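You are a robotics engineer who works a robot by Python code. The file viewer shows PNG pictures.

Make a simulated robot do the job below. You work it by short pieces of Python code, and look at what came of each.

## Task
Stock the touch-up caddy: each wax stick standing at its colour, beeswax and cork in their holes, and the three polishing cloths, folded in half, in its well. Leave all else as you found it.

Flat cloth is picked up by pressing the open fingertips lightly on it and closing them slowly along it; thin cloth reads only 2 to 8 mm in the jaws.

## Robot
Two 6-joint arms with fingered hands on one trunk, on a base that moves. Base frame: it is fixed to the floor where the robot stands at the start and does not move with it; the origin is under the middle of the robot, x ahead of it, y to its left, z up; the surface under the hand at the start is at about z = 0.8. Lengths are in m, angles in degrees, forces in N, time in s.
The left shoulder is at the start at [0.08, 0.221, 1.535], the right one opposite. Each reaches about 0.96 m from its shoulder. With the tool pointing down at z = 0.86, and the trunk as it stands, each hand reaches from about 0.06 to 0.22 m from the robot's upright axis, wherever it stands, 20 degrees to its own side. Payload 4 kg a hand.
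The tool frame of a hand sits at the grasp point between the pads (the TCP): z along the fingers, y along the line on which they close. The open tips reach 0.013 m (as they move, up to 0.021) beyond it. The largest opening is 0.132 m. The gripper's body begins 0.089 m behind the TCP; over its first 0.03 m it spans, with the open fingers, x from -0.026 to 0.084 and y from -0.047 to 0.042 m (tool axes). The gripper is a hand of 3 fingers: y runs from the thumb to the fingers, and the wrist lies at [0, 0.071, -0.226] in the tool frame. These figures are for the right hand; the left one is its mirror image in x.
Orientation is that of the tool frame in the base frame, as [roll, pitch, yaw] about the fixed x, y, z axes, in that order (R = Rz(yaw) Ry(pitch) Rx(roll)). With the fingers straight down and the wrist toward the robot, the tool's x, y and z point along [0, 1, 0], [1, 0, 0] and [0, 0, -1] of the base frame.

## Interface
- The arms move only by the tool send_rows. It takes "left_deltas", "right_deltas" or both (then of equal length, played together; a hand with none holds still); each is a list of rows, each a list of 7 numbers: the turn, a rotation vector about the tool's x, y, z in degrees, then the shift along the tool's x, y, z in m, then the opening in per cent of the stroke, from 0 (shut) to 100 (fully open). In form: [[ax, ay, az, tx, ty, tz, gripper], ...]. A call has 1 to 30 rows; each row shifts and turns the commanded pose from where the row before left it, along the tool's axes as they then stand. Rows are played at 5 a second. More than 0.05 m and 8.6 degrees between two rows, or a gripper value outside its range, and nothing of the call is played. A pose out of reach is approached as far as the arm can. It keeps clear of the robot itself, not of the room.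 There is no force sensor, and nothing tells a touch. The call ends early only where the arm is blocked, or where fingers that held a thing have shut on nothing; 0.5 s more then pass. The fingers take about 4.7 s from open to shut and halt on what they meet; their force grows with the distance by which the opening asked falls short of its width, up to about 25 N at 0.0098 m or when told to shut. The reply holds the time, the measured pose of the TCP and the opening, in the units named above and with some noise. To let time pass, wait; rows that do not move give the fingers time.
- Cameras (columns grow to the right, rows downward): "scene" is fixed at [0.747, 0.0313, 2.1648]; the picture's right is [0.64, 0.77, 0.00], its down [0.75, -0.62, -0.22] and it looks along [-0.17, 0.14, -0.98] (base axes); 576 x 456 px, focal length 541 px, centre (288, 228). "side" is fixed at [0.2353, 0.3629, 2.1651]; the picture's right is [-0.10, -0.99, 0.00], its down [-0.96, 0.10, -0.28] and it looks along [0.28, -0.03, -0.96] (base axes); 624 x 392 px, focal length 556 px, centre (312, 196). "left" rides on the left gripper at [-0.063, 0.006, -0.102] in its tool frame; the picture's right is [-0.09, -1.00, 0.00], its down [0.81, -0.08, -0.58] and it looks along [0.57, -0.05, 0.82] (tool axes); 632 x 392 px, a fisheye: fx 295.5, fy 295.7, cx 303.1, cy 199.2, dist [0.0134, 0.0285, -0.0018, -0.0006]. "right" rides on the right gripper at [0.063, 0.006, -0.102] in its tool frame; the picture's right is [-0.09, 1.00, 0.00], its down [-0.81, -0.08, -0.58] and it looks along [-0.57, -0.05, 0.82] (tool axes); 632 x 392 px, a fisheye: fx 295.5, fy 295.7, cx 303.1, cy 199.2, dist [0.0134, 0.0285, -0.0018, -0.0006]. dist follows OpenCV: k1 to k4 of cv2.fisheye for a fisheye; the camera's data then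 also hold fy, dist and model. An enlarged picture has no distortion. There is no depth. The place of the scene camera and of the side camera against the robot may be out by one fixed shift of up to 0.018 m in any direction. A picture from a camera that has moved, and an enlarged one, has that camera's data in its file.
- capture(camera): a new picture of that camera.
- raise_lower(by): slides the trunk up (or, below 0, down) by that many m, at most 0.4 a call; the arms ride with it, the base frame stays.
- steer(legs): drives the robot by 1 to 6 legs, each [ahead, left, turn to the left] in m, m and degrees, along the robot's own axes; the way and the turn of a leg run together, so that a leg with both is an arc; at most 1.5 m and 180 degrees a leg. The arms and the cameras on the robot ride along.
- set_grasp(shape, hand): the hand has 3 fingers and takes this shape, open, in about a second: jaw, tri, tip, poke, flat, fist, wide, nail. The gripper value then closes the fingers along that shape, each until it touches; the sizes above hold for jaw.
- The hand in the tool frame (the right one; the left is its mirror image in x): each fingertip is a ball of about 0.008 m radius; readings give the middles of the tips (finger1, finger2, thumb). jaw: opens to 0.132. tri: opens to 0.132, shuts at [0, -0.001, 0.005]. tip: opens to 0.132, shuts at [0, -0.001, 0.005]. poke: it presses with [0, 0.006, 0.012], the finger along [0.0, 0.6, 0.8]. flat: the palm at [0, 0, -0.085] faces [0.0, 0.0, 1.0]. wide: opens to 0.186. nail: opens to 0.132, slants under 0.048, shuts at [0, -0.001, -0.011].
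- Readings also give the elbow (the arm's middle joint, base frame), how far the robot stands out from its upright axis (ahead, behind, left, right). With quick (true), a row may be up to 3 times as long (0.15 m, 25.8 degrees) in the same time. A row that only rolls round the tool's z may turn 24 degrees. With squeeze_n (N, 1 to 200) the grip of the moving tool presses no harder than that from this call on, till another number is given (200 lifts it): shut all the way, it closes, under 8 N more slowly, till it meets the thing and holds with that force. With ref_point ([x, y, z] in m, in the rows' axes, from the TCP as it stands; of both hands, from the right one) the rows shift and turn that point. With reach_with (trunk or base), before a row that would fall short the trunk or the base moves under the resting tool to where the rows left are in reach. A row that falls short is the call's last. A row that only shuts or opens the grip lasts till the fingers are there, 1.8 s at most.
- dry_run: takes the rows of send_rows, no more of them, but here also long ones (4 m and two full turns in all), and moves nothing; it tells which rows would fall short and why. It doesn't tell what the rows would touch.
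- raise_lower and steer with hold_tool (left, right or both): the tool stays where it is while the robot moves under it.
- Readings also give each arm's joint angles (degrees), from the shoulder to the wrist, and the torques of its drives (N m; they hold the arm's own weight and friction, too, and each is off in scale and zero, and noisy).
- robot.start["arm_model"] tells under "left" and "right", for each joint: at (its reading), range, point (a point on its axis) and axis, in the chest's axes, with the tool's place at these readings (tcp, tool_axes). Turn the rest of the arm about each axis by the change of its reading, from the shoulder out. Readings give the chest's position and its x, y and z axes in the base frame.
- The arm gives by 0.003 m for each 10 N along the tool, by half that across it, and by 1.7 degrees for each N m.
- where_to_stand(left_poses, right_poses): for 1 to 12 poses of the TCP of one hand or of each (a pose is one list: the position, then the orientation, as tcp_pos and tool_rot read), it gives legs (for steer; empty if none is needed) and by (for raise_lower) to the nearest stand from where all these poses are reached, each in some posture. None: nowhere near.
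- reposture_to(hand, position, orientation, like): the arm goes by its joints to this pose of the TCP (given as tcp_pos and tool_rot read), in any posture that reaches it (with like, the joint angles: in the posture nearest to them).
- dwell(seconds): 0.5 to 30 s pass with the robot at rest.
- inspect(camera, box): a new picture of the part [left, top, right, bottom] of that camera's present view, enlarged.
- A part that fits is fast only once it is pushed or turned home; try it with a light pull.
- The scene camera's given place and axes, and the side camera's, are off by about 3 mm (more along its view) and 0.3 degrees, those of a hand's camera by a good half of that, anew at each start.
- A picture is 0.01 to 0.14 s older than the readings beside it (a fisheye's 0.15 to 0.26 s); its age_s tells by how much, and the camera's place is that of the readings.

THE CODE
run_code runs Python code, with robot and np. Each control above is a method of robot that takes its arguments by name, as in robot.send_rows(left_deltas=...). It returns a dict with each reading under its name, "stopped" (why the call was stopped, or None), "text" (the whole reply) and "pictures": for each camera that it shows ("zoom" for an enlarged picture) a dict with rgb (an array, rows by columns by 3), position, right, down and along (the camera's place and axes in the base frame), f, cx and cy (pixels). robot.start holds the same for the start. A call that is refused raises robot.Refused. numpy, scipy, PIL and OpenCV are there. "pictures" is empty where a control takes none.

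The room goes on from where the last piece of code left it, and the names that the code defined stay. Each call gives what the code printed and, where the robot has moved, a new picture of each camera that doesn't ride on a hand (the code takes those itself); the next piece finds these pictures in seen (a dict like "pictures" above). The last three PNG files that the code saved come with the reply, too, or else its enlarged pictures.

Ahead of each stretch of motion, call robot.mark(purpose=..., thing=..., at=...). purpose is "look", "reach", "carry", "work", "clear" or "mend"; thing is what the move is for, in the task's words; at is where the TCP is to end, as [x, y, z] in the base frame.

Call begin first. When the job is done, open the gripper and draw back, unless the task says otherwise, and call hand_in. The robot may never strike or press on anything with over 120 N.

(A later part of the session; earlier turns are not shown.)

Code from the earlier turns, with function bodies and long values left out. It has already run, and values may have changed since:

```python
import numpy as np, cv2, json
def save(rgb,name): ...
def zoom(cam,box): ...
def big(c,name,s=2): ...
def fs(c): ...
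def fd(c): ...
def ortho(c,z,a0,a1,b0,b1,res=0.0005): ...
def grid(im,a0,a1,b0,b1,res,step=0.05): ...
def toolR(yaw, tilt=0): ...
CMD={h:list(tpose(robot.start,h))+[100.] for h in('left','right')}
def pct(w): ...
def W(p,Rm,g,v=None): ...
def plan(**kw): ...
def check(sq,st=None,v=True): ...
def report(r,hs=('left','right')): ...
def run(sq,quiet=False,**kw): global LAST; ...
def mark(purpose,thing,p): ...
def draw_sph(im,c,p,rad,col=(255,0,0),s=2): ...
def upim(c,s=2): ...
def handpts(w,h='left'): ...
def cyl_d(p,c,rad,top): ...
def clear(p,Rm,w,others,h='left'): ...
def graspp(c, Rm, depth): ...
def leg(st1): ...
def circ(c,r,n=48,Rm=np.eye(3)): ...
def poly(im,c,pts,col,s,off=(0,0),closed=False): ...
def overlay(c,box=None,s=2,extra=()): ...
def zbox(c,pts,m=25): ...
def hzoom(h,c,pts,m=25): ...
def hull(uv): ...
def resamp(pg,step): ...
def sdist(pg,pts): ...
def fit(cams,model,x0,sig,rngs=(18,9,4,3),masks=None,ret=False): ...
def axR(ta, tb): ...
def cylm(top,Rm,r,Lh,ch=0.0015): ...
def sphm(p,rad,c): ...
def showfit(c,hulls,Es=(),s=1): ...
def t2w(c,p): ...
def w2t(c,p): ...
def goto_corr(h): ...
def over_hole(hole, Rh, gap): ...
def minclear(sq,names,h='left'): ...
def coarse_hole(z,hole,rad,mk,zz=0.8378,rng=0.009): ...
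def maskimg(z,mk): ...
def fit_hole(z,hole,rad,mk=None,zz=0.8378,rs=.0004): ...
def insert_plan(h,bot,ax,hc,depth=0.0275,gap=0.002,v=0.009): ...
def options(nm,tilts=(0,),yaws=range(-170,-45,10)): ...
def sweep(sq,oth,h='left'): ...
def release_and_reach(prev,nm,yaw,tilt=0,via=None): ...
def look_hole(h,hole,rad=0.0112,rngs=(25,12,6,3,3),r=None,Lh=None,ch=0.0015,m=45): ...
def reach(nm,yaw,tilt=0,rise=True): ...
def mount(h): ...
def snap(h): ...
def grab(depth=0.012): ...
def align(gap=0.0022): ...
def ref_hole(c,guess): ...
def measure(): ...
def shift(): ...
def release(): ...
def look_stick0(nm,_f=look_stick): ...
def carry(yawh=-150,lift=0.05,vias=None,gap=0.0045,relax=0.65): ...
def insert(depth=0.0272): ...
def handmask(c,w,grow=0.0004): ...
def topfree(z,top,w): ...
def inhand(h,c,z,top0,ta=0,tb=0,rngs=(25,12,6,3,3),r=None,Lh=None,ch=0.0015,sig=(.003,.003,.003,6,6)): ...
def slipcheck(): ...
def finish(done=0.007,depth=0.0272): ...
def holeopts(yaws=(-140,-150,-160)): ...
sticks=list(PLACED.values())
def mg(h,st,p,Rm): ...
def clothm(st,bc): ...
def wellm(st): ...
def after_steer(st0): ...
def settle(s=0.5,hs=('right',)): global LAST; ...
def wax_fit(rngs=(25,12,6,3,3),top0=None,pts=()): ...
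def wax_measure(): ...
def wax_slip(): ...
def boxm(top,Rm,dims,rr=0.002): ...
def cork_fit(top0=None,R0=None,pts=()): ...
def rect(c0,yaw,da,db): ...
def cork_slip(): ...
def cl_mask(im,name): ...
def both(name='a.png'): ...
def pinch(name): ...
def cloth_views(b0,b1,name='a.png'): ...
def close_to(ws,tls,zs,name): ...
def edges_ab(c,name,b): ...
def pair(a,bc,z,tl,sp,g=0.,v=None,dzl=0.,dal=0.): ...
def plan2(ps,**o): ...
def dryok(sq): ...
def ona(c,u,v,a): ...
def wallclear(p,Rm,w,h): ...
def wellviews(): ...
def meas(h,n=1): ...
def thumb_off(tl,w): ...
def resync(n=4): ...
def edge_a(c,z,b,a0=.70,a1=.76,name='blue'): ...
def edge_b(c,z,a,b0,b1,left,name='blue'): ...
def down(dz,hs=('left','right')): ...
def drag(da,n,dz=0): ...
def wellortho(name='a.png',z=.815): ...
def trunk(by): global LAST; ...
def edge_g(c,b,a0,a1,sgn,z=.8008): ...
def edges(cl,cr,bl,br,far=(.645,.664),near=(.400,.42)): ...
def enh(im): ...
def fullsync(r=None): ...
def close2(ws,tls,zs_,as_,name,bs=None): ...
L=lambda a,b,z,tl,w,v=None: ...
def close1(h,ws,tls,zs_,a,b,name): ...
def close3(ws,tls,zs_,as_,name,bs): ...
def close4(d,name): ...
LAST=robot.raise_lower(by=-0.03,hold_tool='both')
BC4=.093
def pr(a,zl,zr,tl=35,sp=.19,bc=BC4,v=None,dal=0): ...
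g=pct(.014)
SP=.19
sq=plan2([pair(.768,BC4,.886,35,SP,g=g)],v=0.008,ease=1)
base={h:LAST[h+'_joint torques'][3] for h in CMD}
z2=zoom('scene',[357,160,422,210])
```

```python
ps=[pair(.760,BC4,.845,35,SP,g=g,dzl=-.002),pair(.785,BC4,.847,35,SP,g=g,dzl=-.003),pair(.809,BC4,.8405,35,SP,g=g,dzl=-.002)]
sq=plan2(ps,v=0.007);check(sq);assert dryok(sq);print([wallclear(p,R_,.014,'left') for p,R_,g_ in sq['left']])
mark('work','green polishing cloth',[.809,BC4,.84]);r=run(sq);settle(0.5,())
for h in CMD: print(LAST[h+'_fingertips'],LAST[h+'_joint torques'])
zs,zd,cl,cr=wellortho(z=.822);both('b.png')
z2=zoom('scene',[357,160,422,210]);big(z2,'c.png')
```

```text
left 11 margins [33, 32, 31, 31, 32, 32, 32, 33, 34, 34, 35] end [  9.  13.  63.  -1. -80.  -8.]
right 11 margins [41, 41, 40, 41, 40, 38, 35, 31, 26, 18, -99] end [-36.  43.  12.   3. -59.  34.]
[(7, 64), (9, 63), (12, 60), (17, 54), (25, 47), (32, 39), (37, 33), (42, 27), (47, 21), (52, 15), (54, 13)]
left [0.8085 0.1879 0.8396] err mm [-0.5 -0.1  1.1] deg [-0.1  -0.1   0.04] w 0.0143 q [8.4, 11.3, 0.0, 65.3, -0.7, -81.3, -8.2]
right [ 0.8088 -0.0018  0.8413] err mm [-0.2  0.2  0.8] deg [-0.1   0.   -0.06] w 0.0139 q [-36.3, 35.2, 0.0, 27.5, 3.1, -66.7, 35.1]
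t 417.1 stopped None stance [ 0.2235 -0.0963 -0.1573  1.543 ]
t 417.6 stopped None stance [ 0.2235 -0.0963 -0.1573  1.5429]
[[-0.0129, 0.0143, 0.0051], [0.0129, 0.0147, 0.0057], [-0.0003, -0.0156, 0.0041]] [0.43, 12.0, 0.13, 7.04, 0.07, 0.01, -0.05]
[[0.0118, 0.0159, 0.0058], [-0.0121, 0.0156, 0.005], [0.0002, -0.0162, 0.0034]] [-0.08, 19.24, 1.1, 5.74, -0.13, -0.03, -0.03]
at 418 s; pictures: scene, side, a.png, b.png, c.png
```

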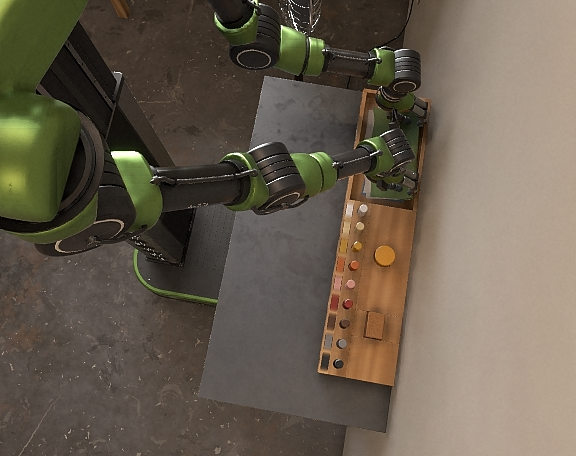

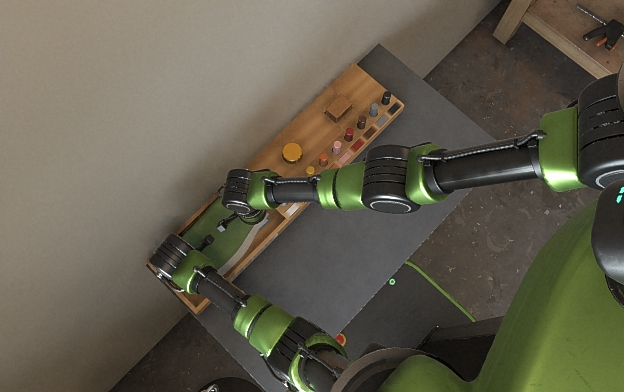

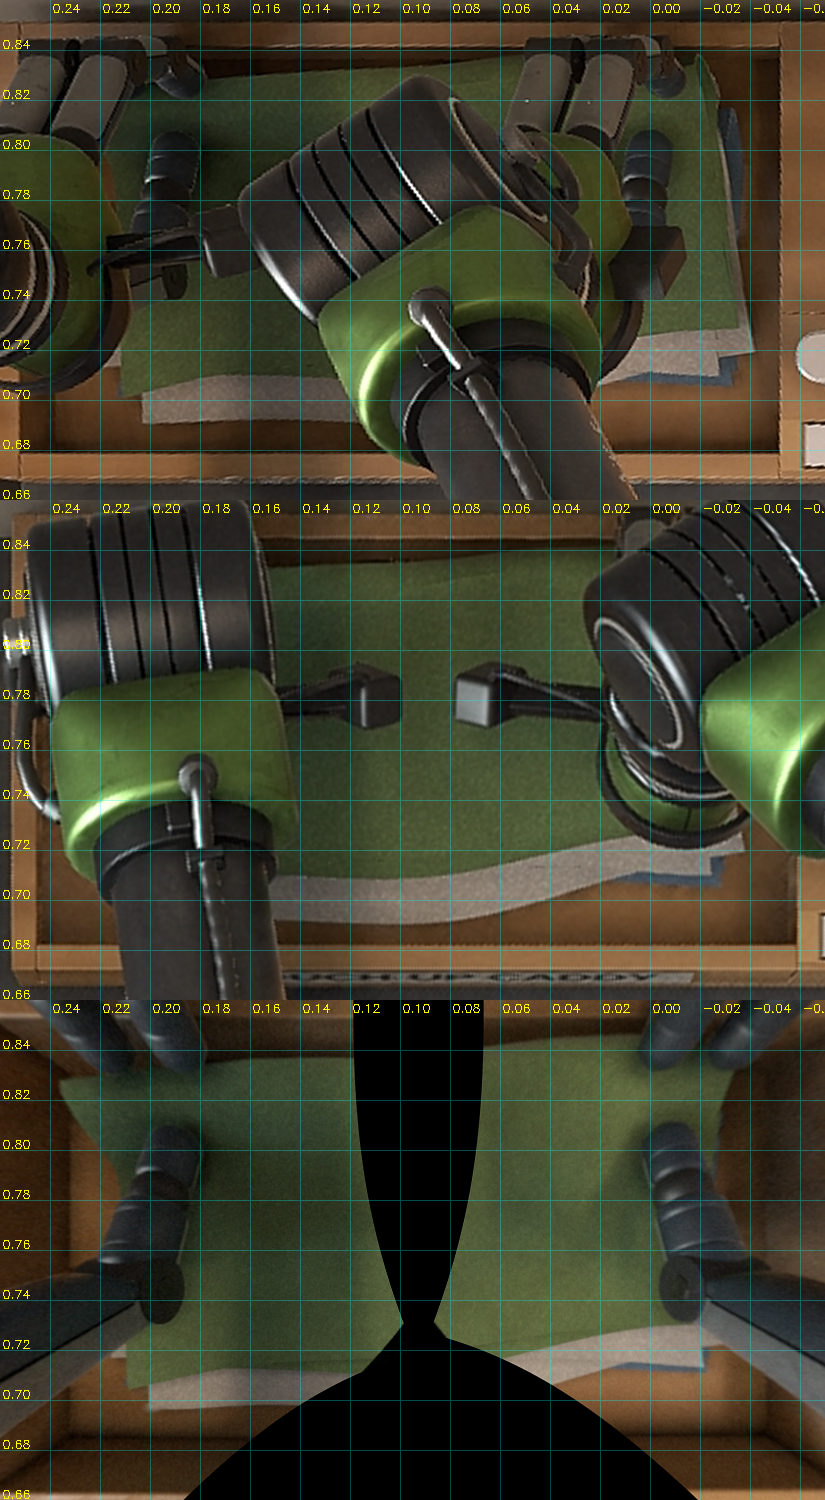

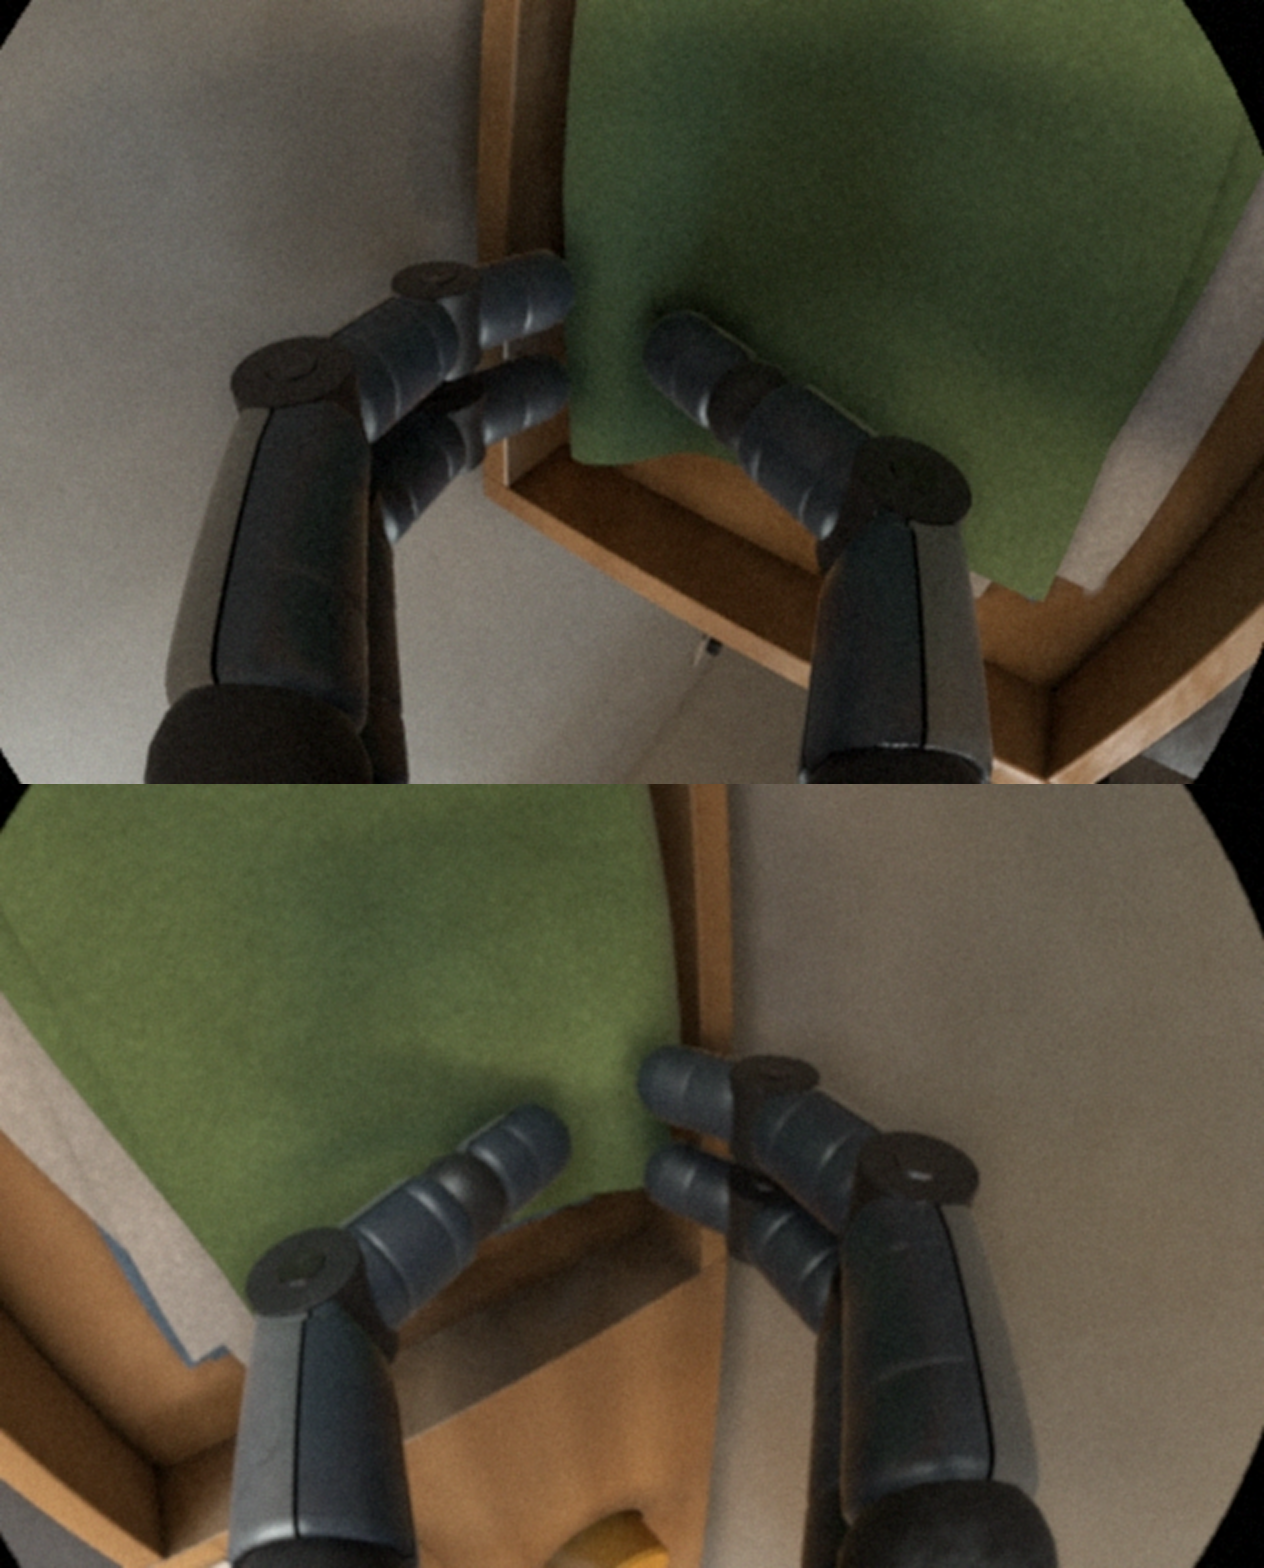

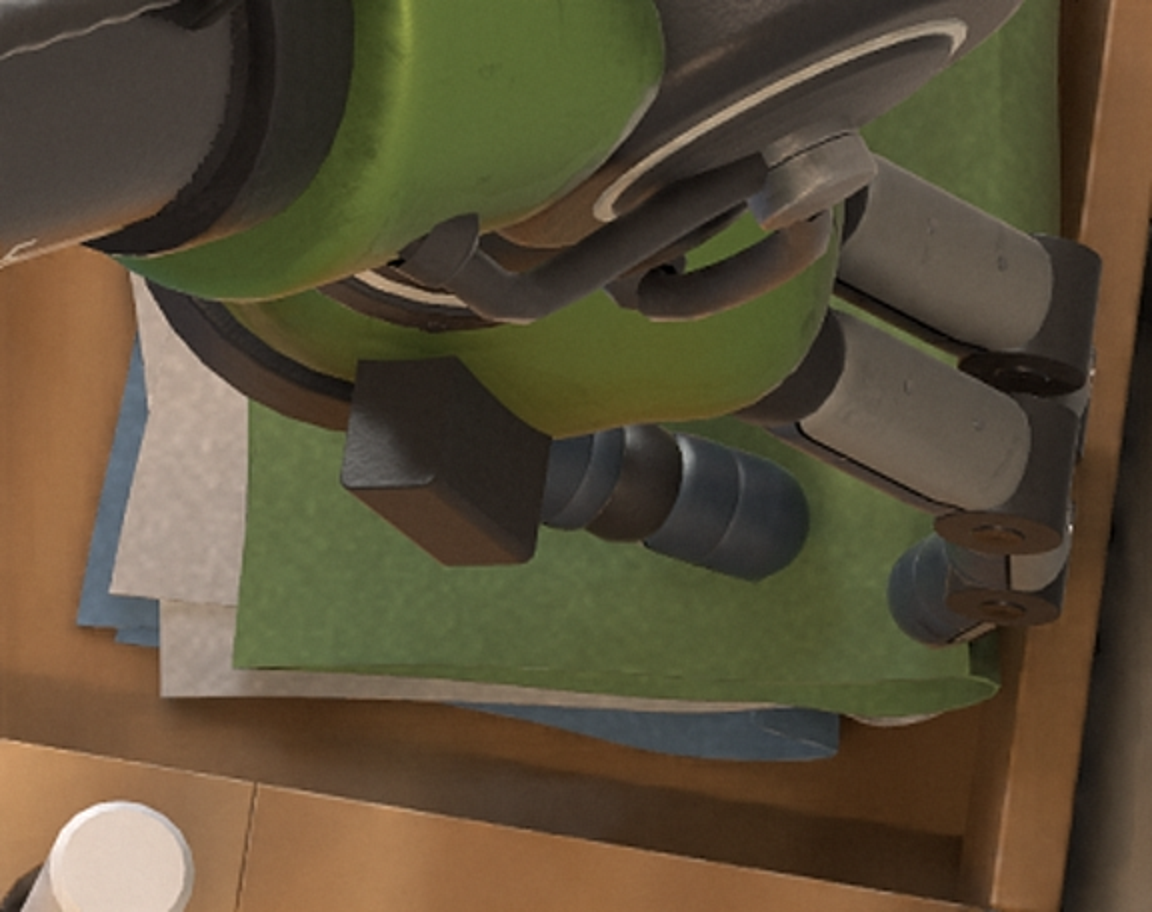

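```python
R_=lambda a,z:(np.array([a,CMD['right'][0][1],z]),CMD['right'][1],CMD['right'][2])
sq={'right':[R_(.8085,.838),R_(.808,.836)]};assert dryok(sq)
mark('work','green polishing cloth',[.796,-.002,.835]);r=run(sq);print(r['right_fingertips'],r['right_joint torques'])
```

```text
right [ 0.8077 -0.0027  0.8373] err mm [-0.3 -0.7  1.3] deg [-0.1   0.   -0.06] w 0.0146 q [-36.3, 35.9, 0.0, 25.4, 3.2, -65.3, 35.0]
t 419.4 stopped None stance [ 0.2235 -0.0963 -0.1573  1.543 ]
[[0.0118, 0.0159, 0.0058], [-0.0121, 0.0156, 0.005], [0.0002, -0.0162, 0.0034]] [-0.27, 18.09, 0.84, 5.93, -0.11, -0.1, 0.05]
at 419 s; pictures: scene, side
```

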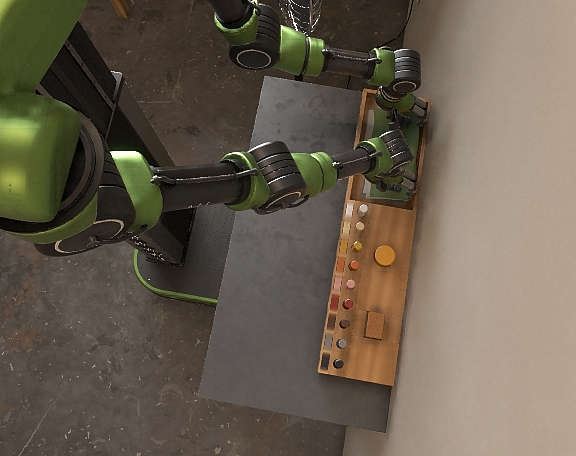

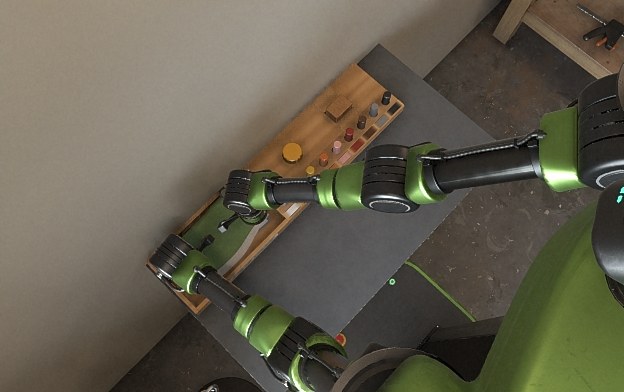

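```python
sq={'right':[R_(.8075,.834)]+[R_(a_,.8338) for a_ in(.805,.802,.799,.7965,.7955)]};assert dryok(sq)
r=run(sq);print(r['right_fingertips'],r['right_joint torques'])
mark('clear','green polishing cloth',[.80,BC4,.878]);trunk(0.04);settle(0.5,('left','right'))
zs,zd,cl,cr=wellortho(z=.822);both('b.png')
z2=zoom('scene',[357,160,422,210]);big(z2,'c.png')
```

```text
right [ 0.7958 -0.002   0.8359] err mm [ 0.3 -0.   2.1] deg [-0.1  -0.1  -0.16] w 0.0126 q [-37.1, 32.2, 0.0, 32.0, 3.1, -68.0, 36.0]
t 421.0 stopped None stance [ 0.2235 -0.0963 -0.1573  1.543 ]
[[0.0118, 0.0159, 0.0058], [-0.0121, 0.0156, 0.005], [-0.0005, -0.015, 0.0041]] [-0.79, 15.37, 0.97, 4.93, 0.09, -0.35, -0.08]
trunk 0.0397 None
left [0.8084 0.1883 0.8792] err mm [-0.6  0.3  1. ] deg [-0.1  -0.1   0.04] w 0.0139 q [8.5, 11.3, 0.0, 65.3, -0.7, -81.3, -8.3]
right [ 0.7953 -0.0024  0.8749] err mm [-0.2 -0.4  1.4] deg [-0.1   0.   -0.06] w 0.0133 q [-37.1, 32.2, 0.0, 31.8, 3.1, -67.9, 35.9]
t 422.8 stopped None stance [ 0.2235 -0.0963 -0.1573  1.5828]
at 423 s; pictures: scene, side, a.png, b.png, c.png
```

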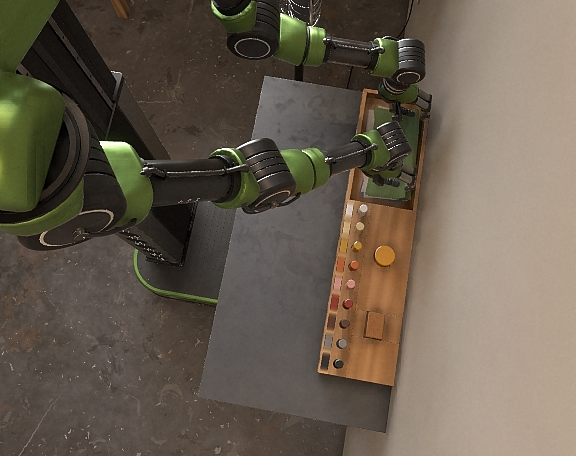

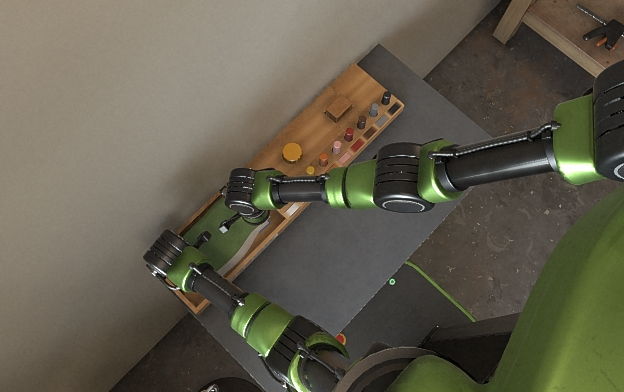

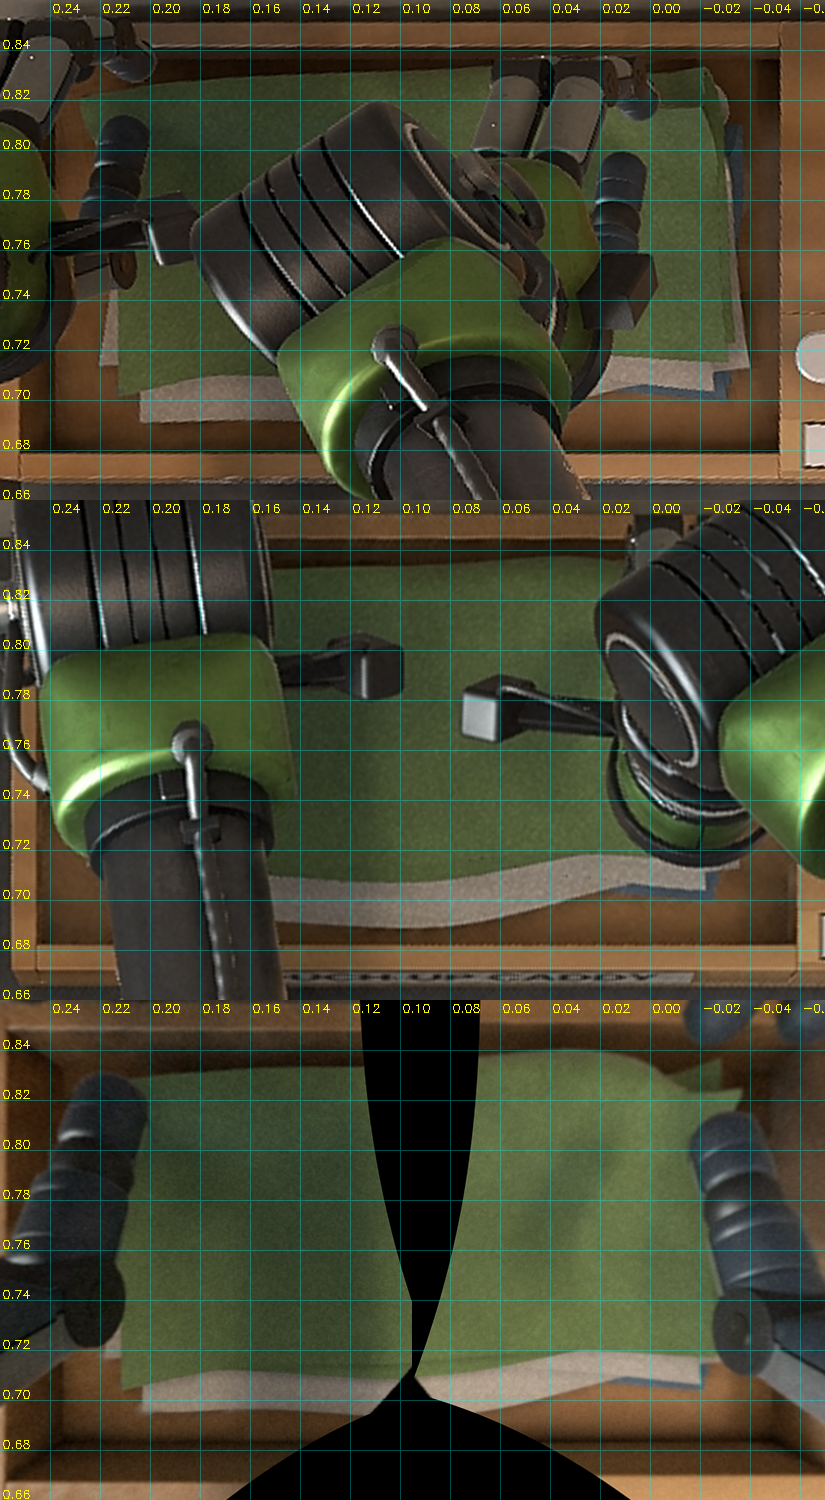

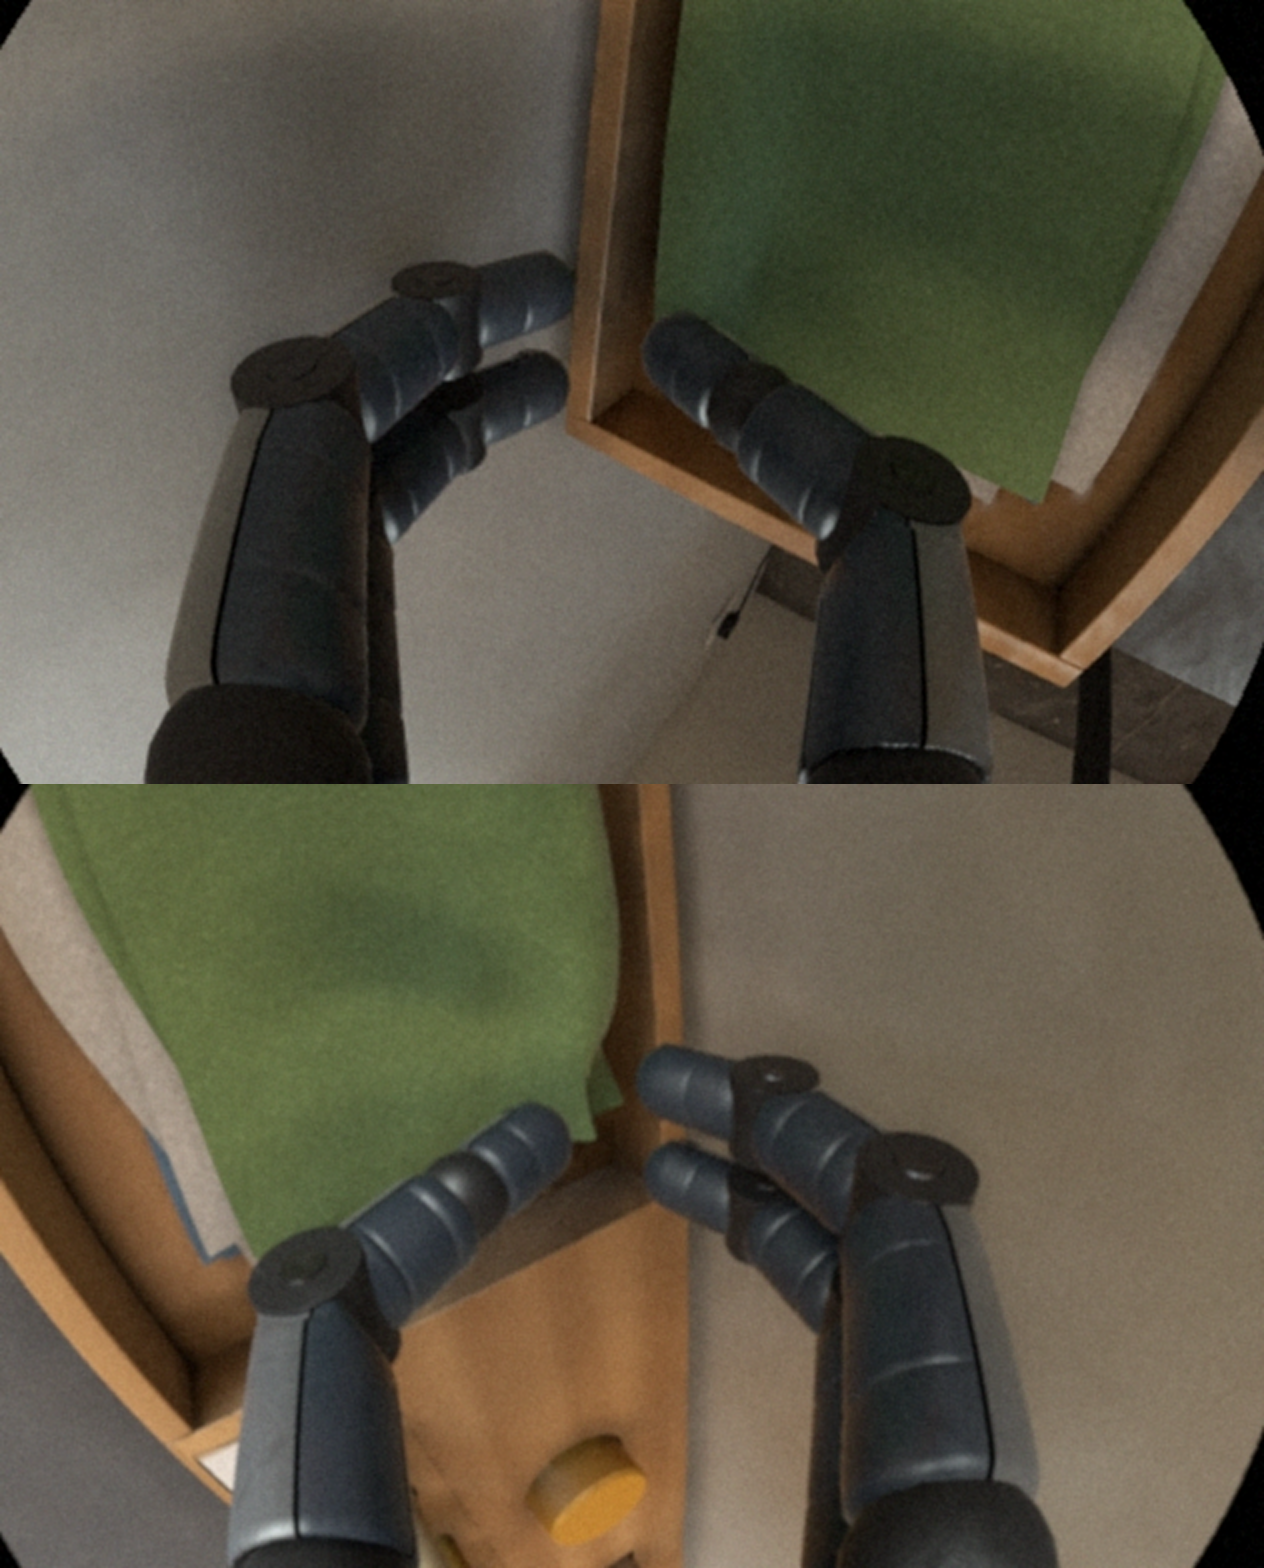

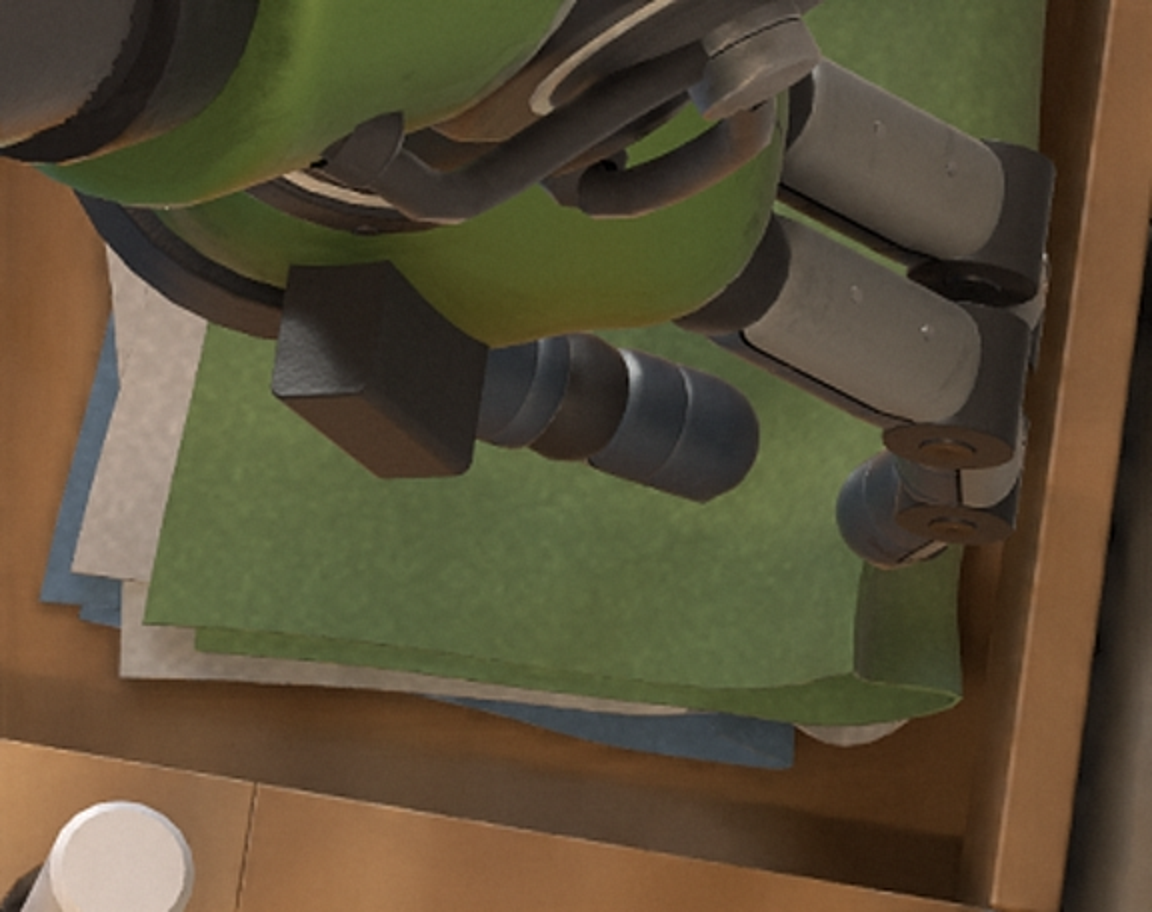

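```python
resync()
sq=plan(left=[W([.76,.186,.912],toolR(0,33),25),W([.66,.18,.94],toolR(0,29),62),W([.565,.17,.945],toolR(0,26),100)],
        right=[W([.75,-.004,.912],toolR(0,33),25),W([.645,-.05,.94],toolR(0,29),62),W([.565,-.19,.945],toolR(0,26),100)],v=0.03)
check(sq);print(sweep(sq,sticks,'right'));print([wallclear(p,Rm,g_*.00132,'left') for p,Rm,g_ in sq['left']]);assert dryok(sq)
mark('clear','touch-up caddy',[.565,-.01,.945]);run(sq);settle(1.0,('left','right'))
zs=zoom('scene',[335,80,445,220]);zd=zoom('side',[135,165,305,325]);bx=(0.66,0.86,-0.07,0.26);res=0.0004
save(np.vstack([grid(ortho(c,.82,*bx,res),*bx,res,0.02) for c in (fs(zs),fd(zd))]),'a.png')
z1=zoom('scene',[305,190,425,395]);big(z1,'b.png');z2=zoom('side',[255,55,415,225]);big(z2,'c.png')
```

```text
left 23 margins [33, 30, 27, 24, 22, 21, 19, 18, 17, 16, 15, 14, 14, 13, 13, 13, 12, 12, 12, 12, 12, 12, 12] end [  12.  -22.  111.   -3. -103.  -12.]
right 23 margins [29, 40, 36, 32, 30, 27, 25, 23, 22, 20, 19, 18, 17, 16, 16, 15, 14, 14, 13, 13, 13, 12, 12] end [ -29.  -18.  108.    7. -103.   30.]
[(60, 31), (58, 42), (60, 53), (62, 65), (61, 76), (59, 87), (60, 98), (62, 109), (66, 120), (69, 130), (70, 139), (71, 147), (73, 155), (75, 162), (78, 170), (82, 176), (85, 183), (90, 189), (94, 195), (98, 201), (99, 206), (99, 211), (99, 212)]
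[(67, 18), (63, 30), (63, 43), (66, 55), (66, 66), (64, 77), (61, 87), (60, 97), (62, 106), (64, 115), (68, 123), (73, 132), (80, 140), (87, 148), (96, 156), (106, 164), (116, 172), (121, 180), (123, 188), (125, 195), (127, 203), (130, 210), (131, 212)]
left [0.5651 0.1691 0.9455] err mm [ 0.1 -0.9  0.5] deg [0.3  0.   0.04] w 0.1319 q [11.3, -23.2, 0.0, 112.2, -3.0, -102.7, -11.5]
right [ 0.5652 -0.1895  0.9447] err mm [ 0.2  0.5 -0.3] deg [ 0.1  -0.3   0.14] w 0.1309 q [-29.9, -18.8, 0.0, 108.9, 7.0, -101.9, 30.5]
t 428.7 stopped None stance [ 0.2235 -0.0963 -0.1573  1.5828]
left [0.565  0.169  0.9456] err mm [ 0.  -1.   0.6] deg [0.3  0.   0.04] w 0.1319 q [11.3, -23.2, 0.0, 112.2, -3.0, -102.7, -11.5]
right [ 0.5645 -0.19    0.9445] err mm [-0.5 -0.  -0.5] deg [ 0.1  -0.3   0.14] w 0.1309 q [-29.9, -18.9, 0.0, 109.0, 7.0, -101.9, 30.5]
t 429.7 stopped None stance [ 0.2235 -0.0963 -0.1573  1.5828]
at 430 s; pictures: scene, side, a.png, b.png, c.png
```

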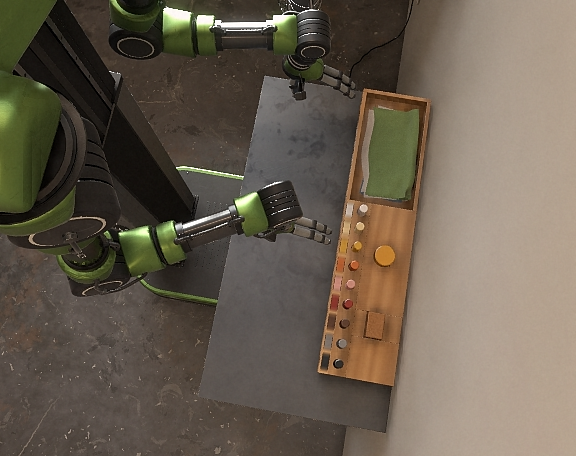

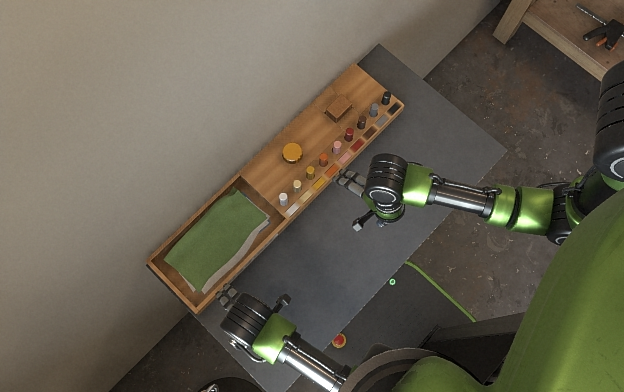

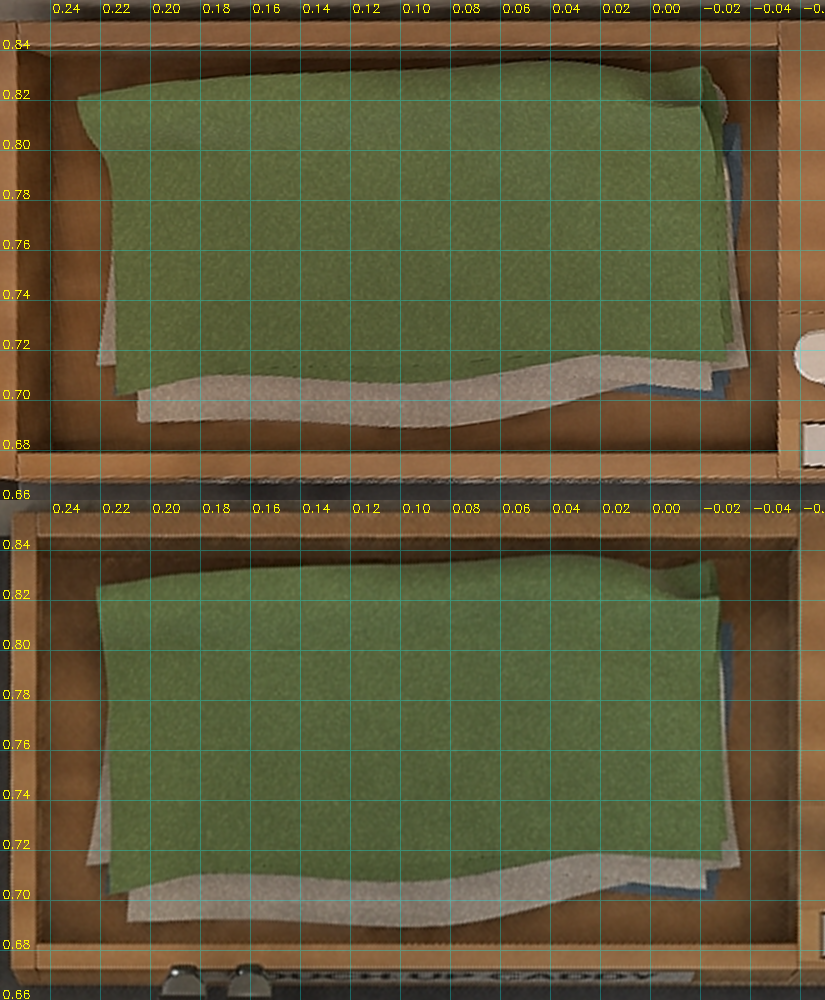

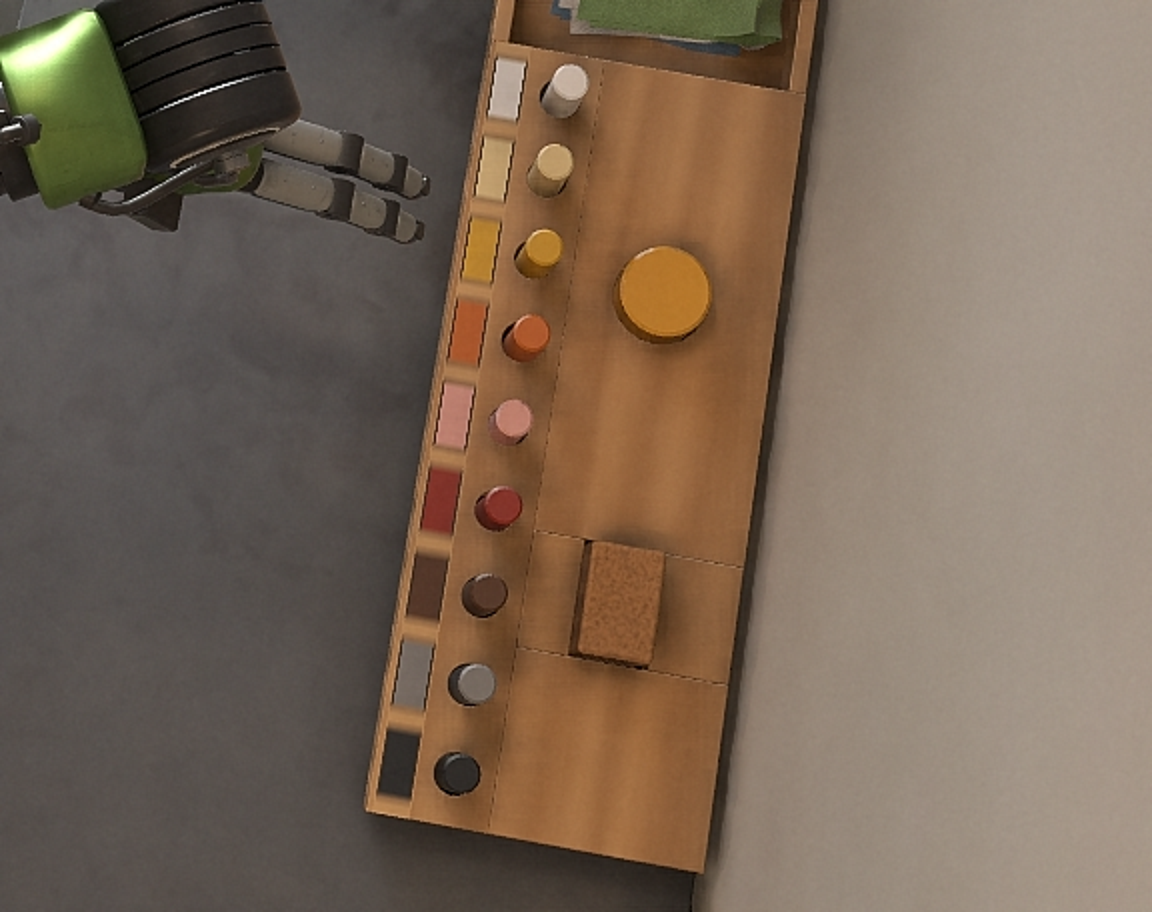

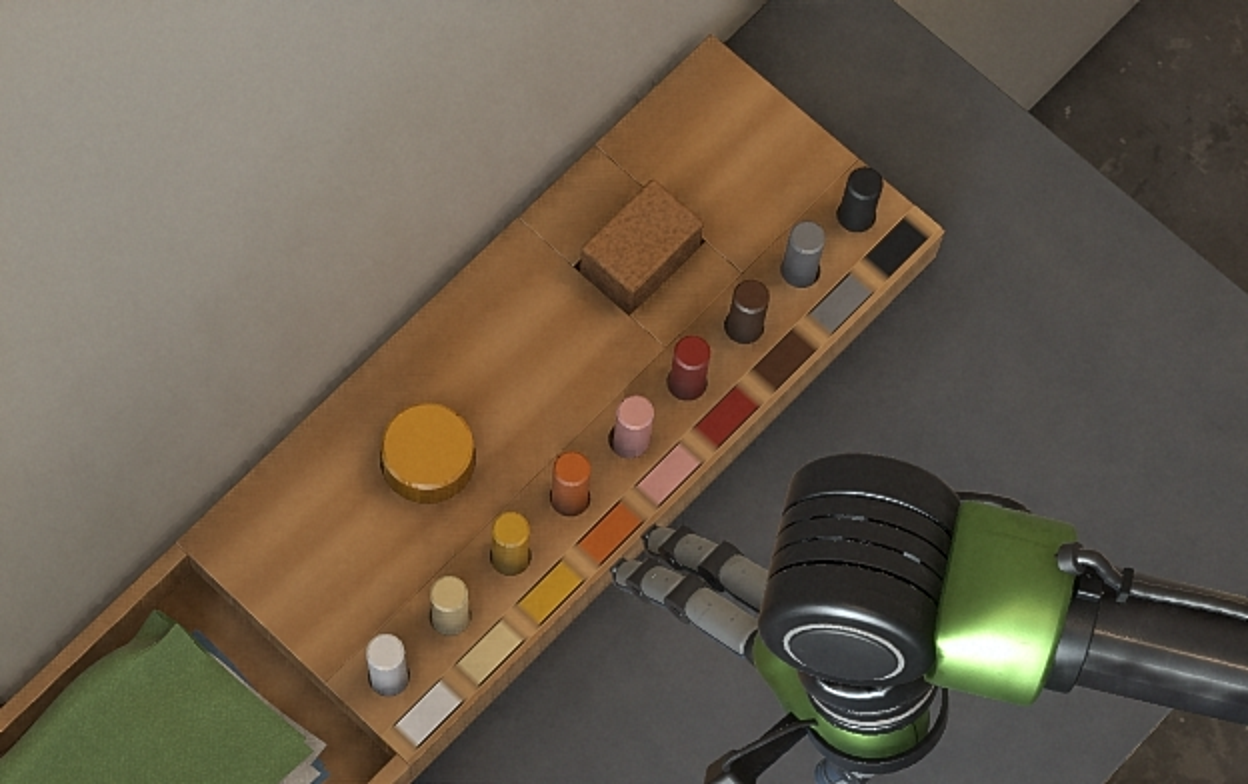

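Request:
hand_in()

```text
Handed in.
```

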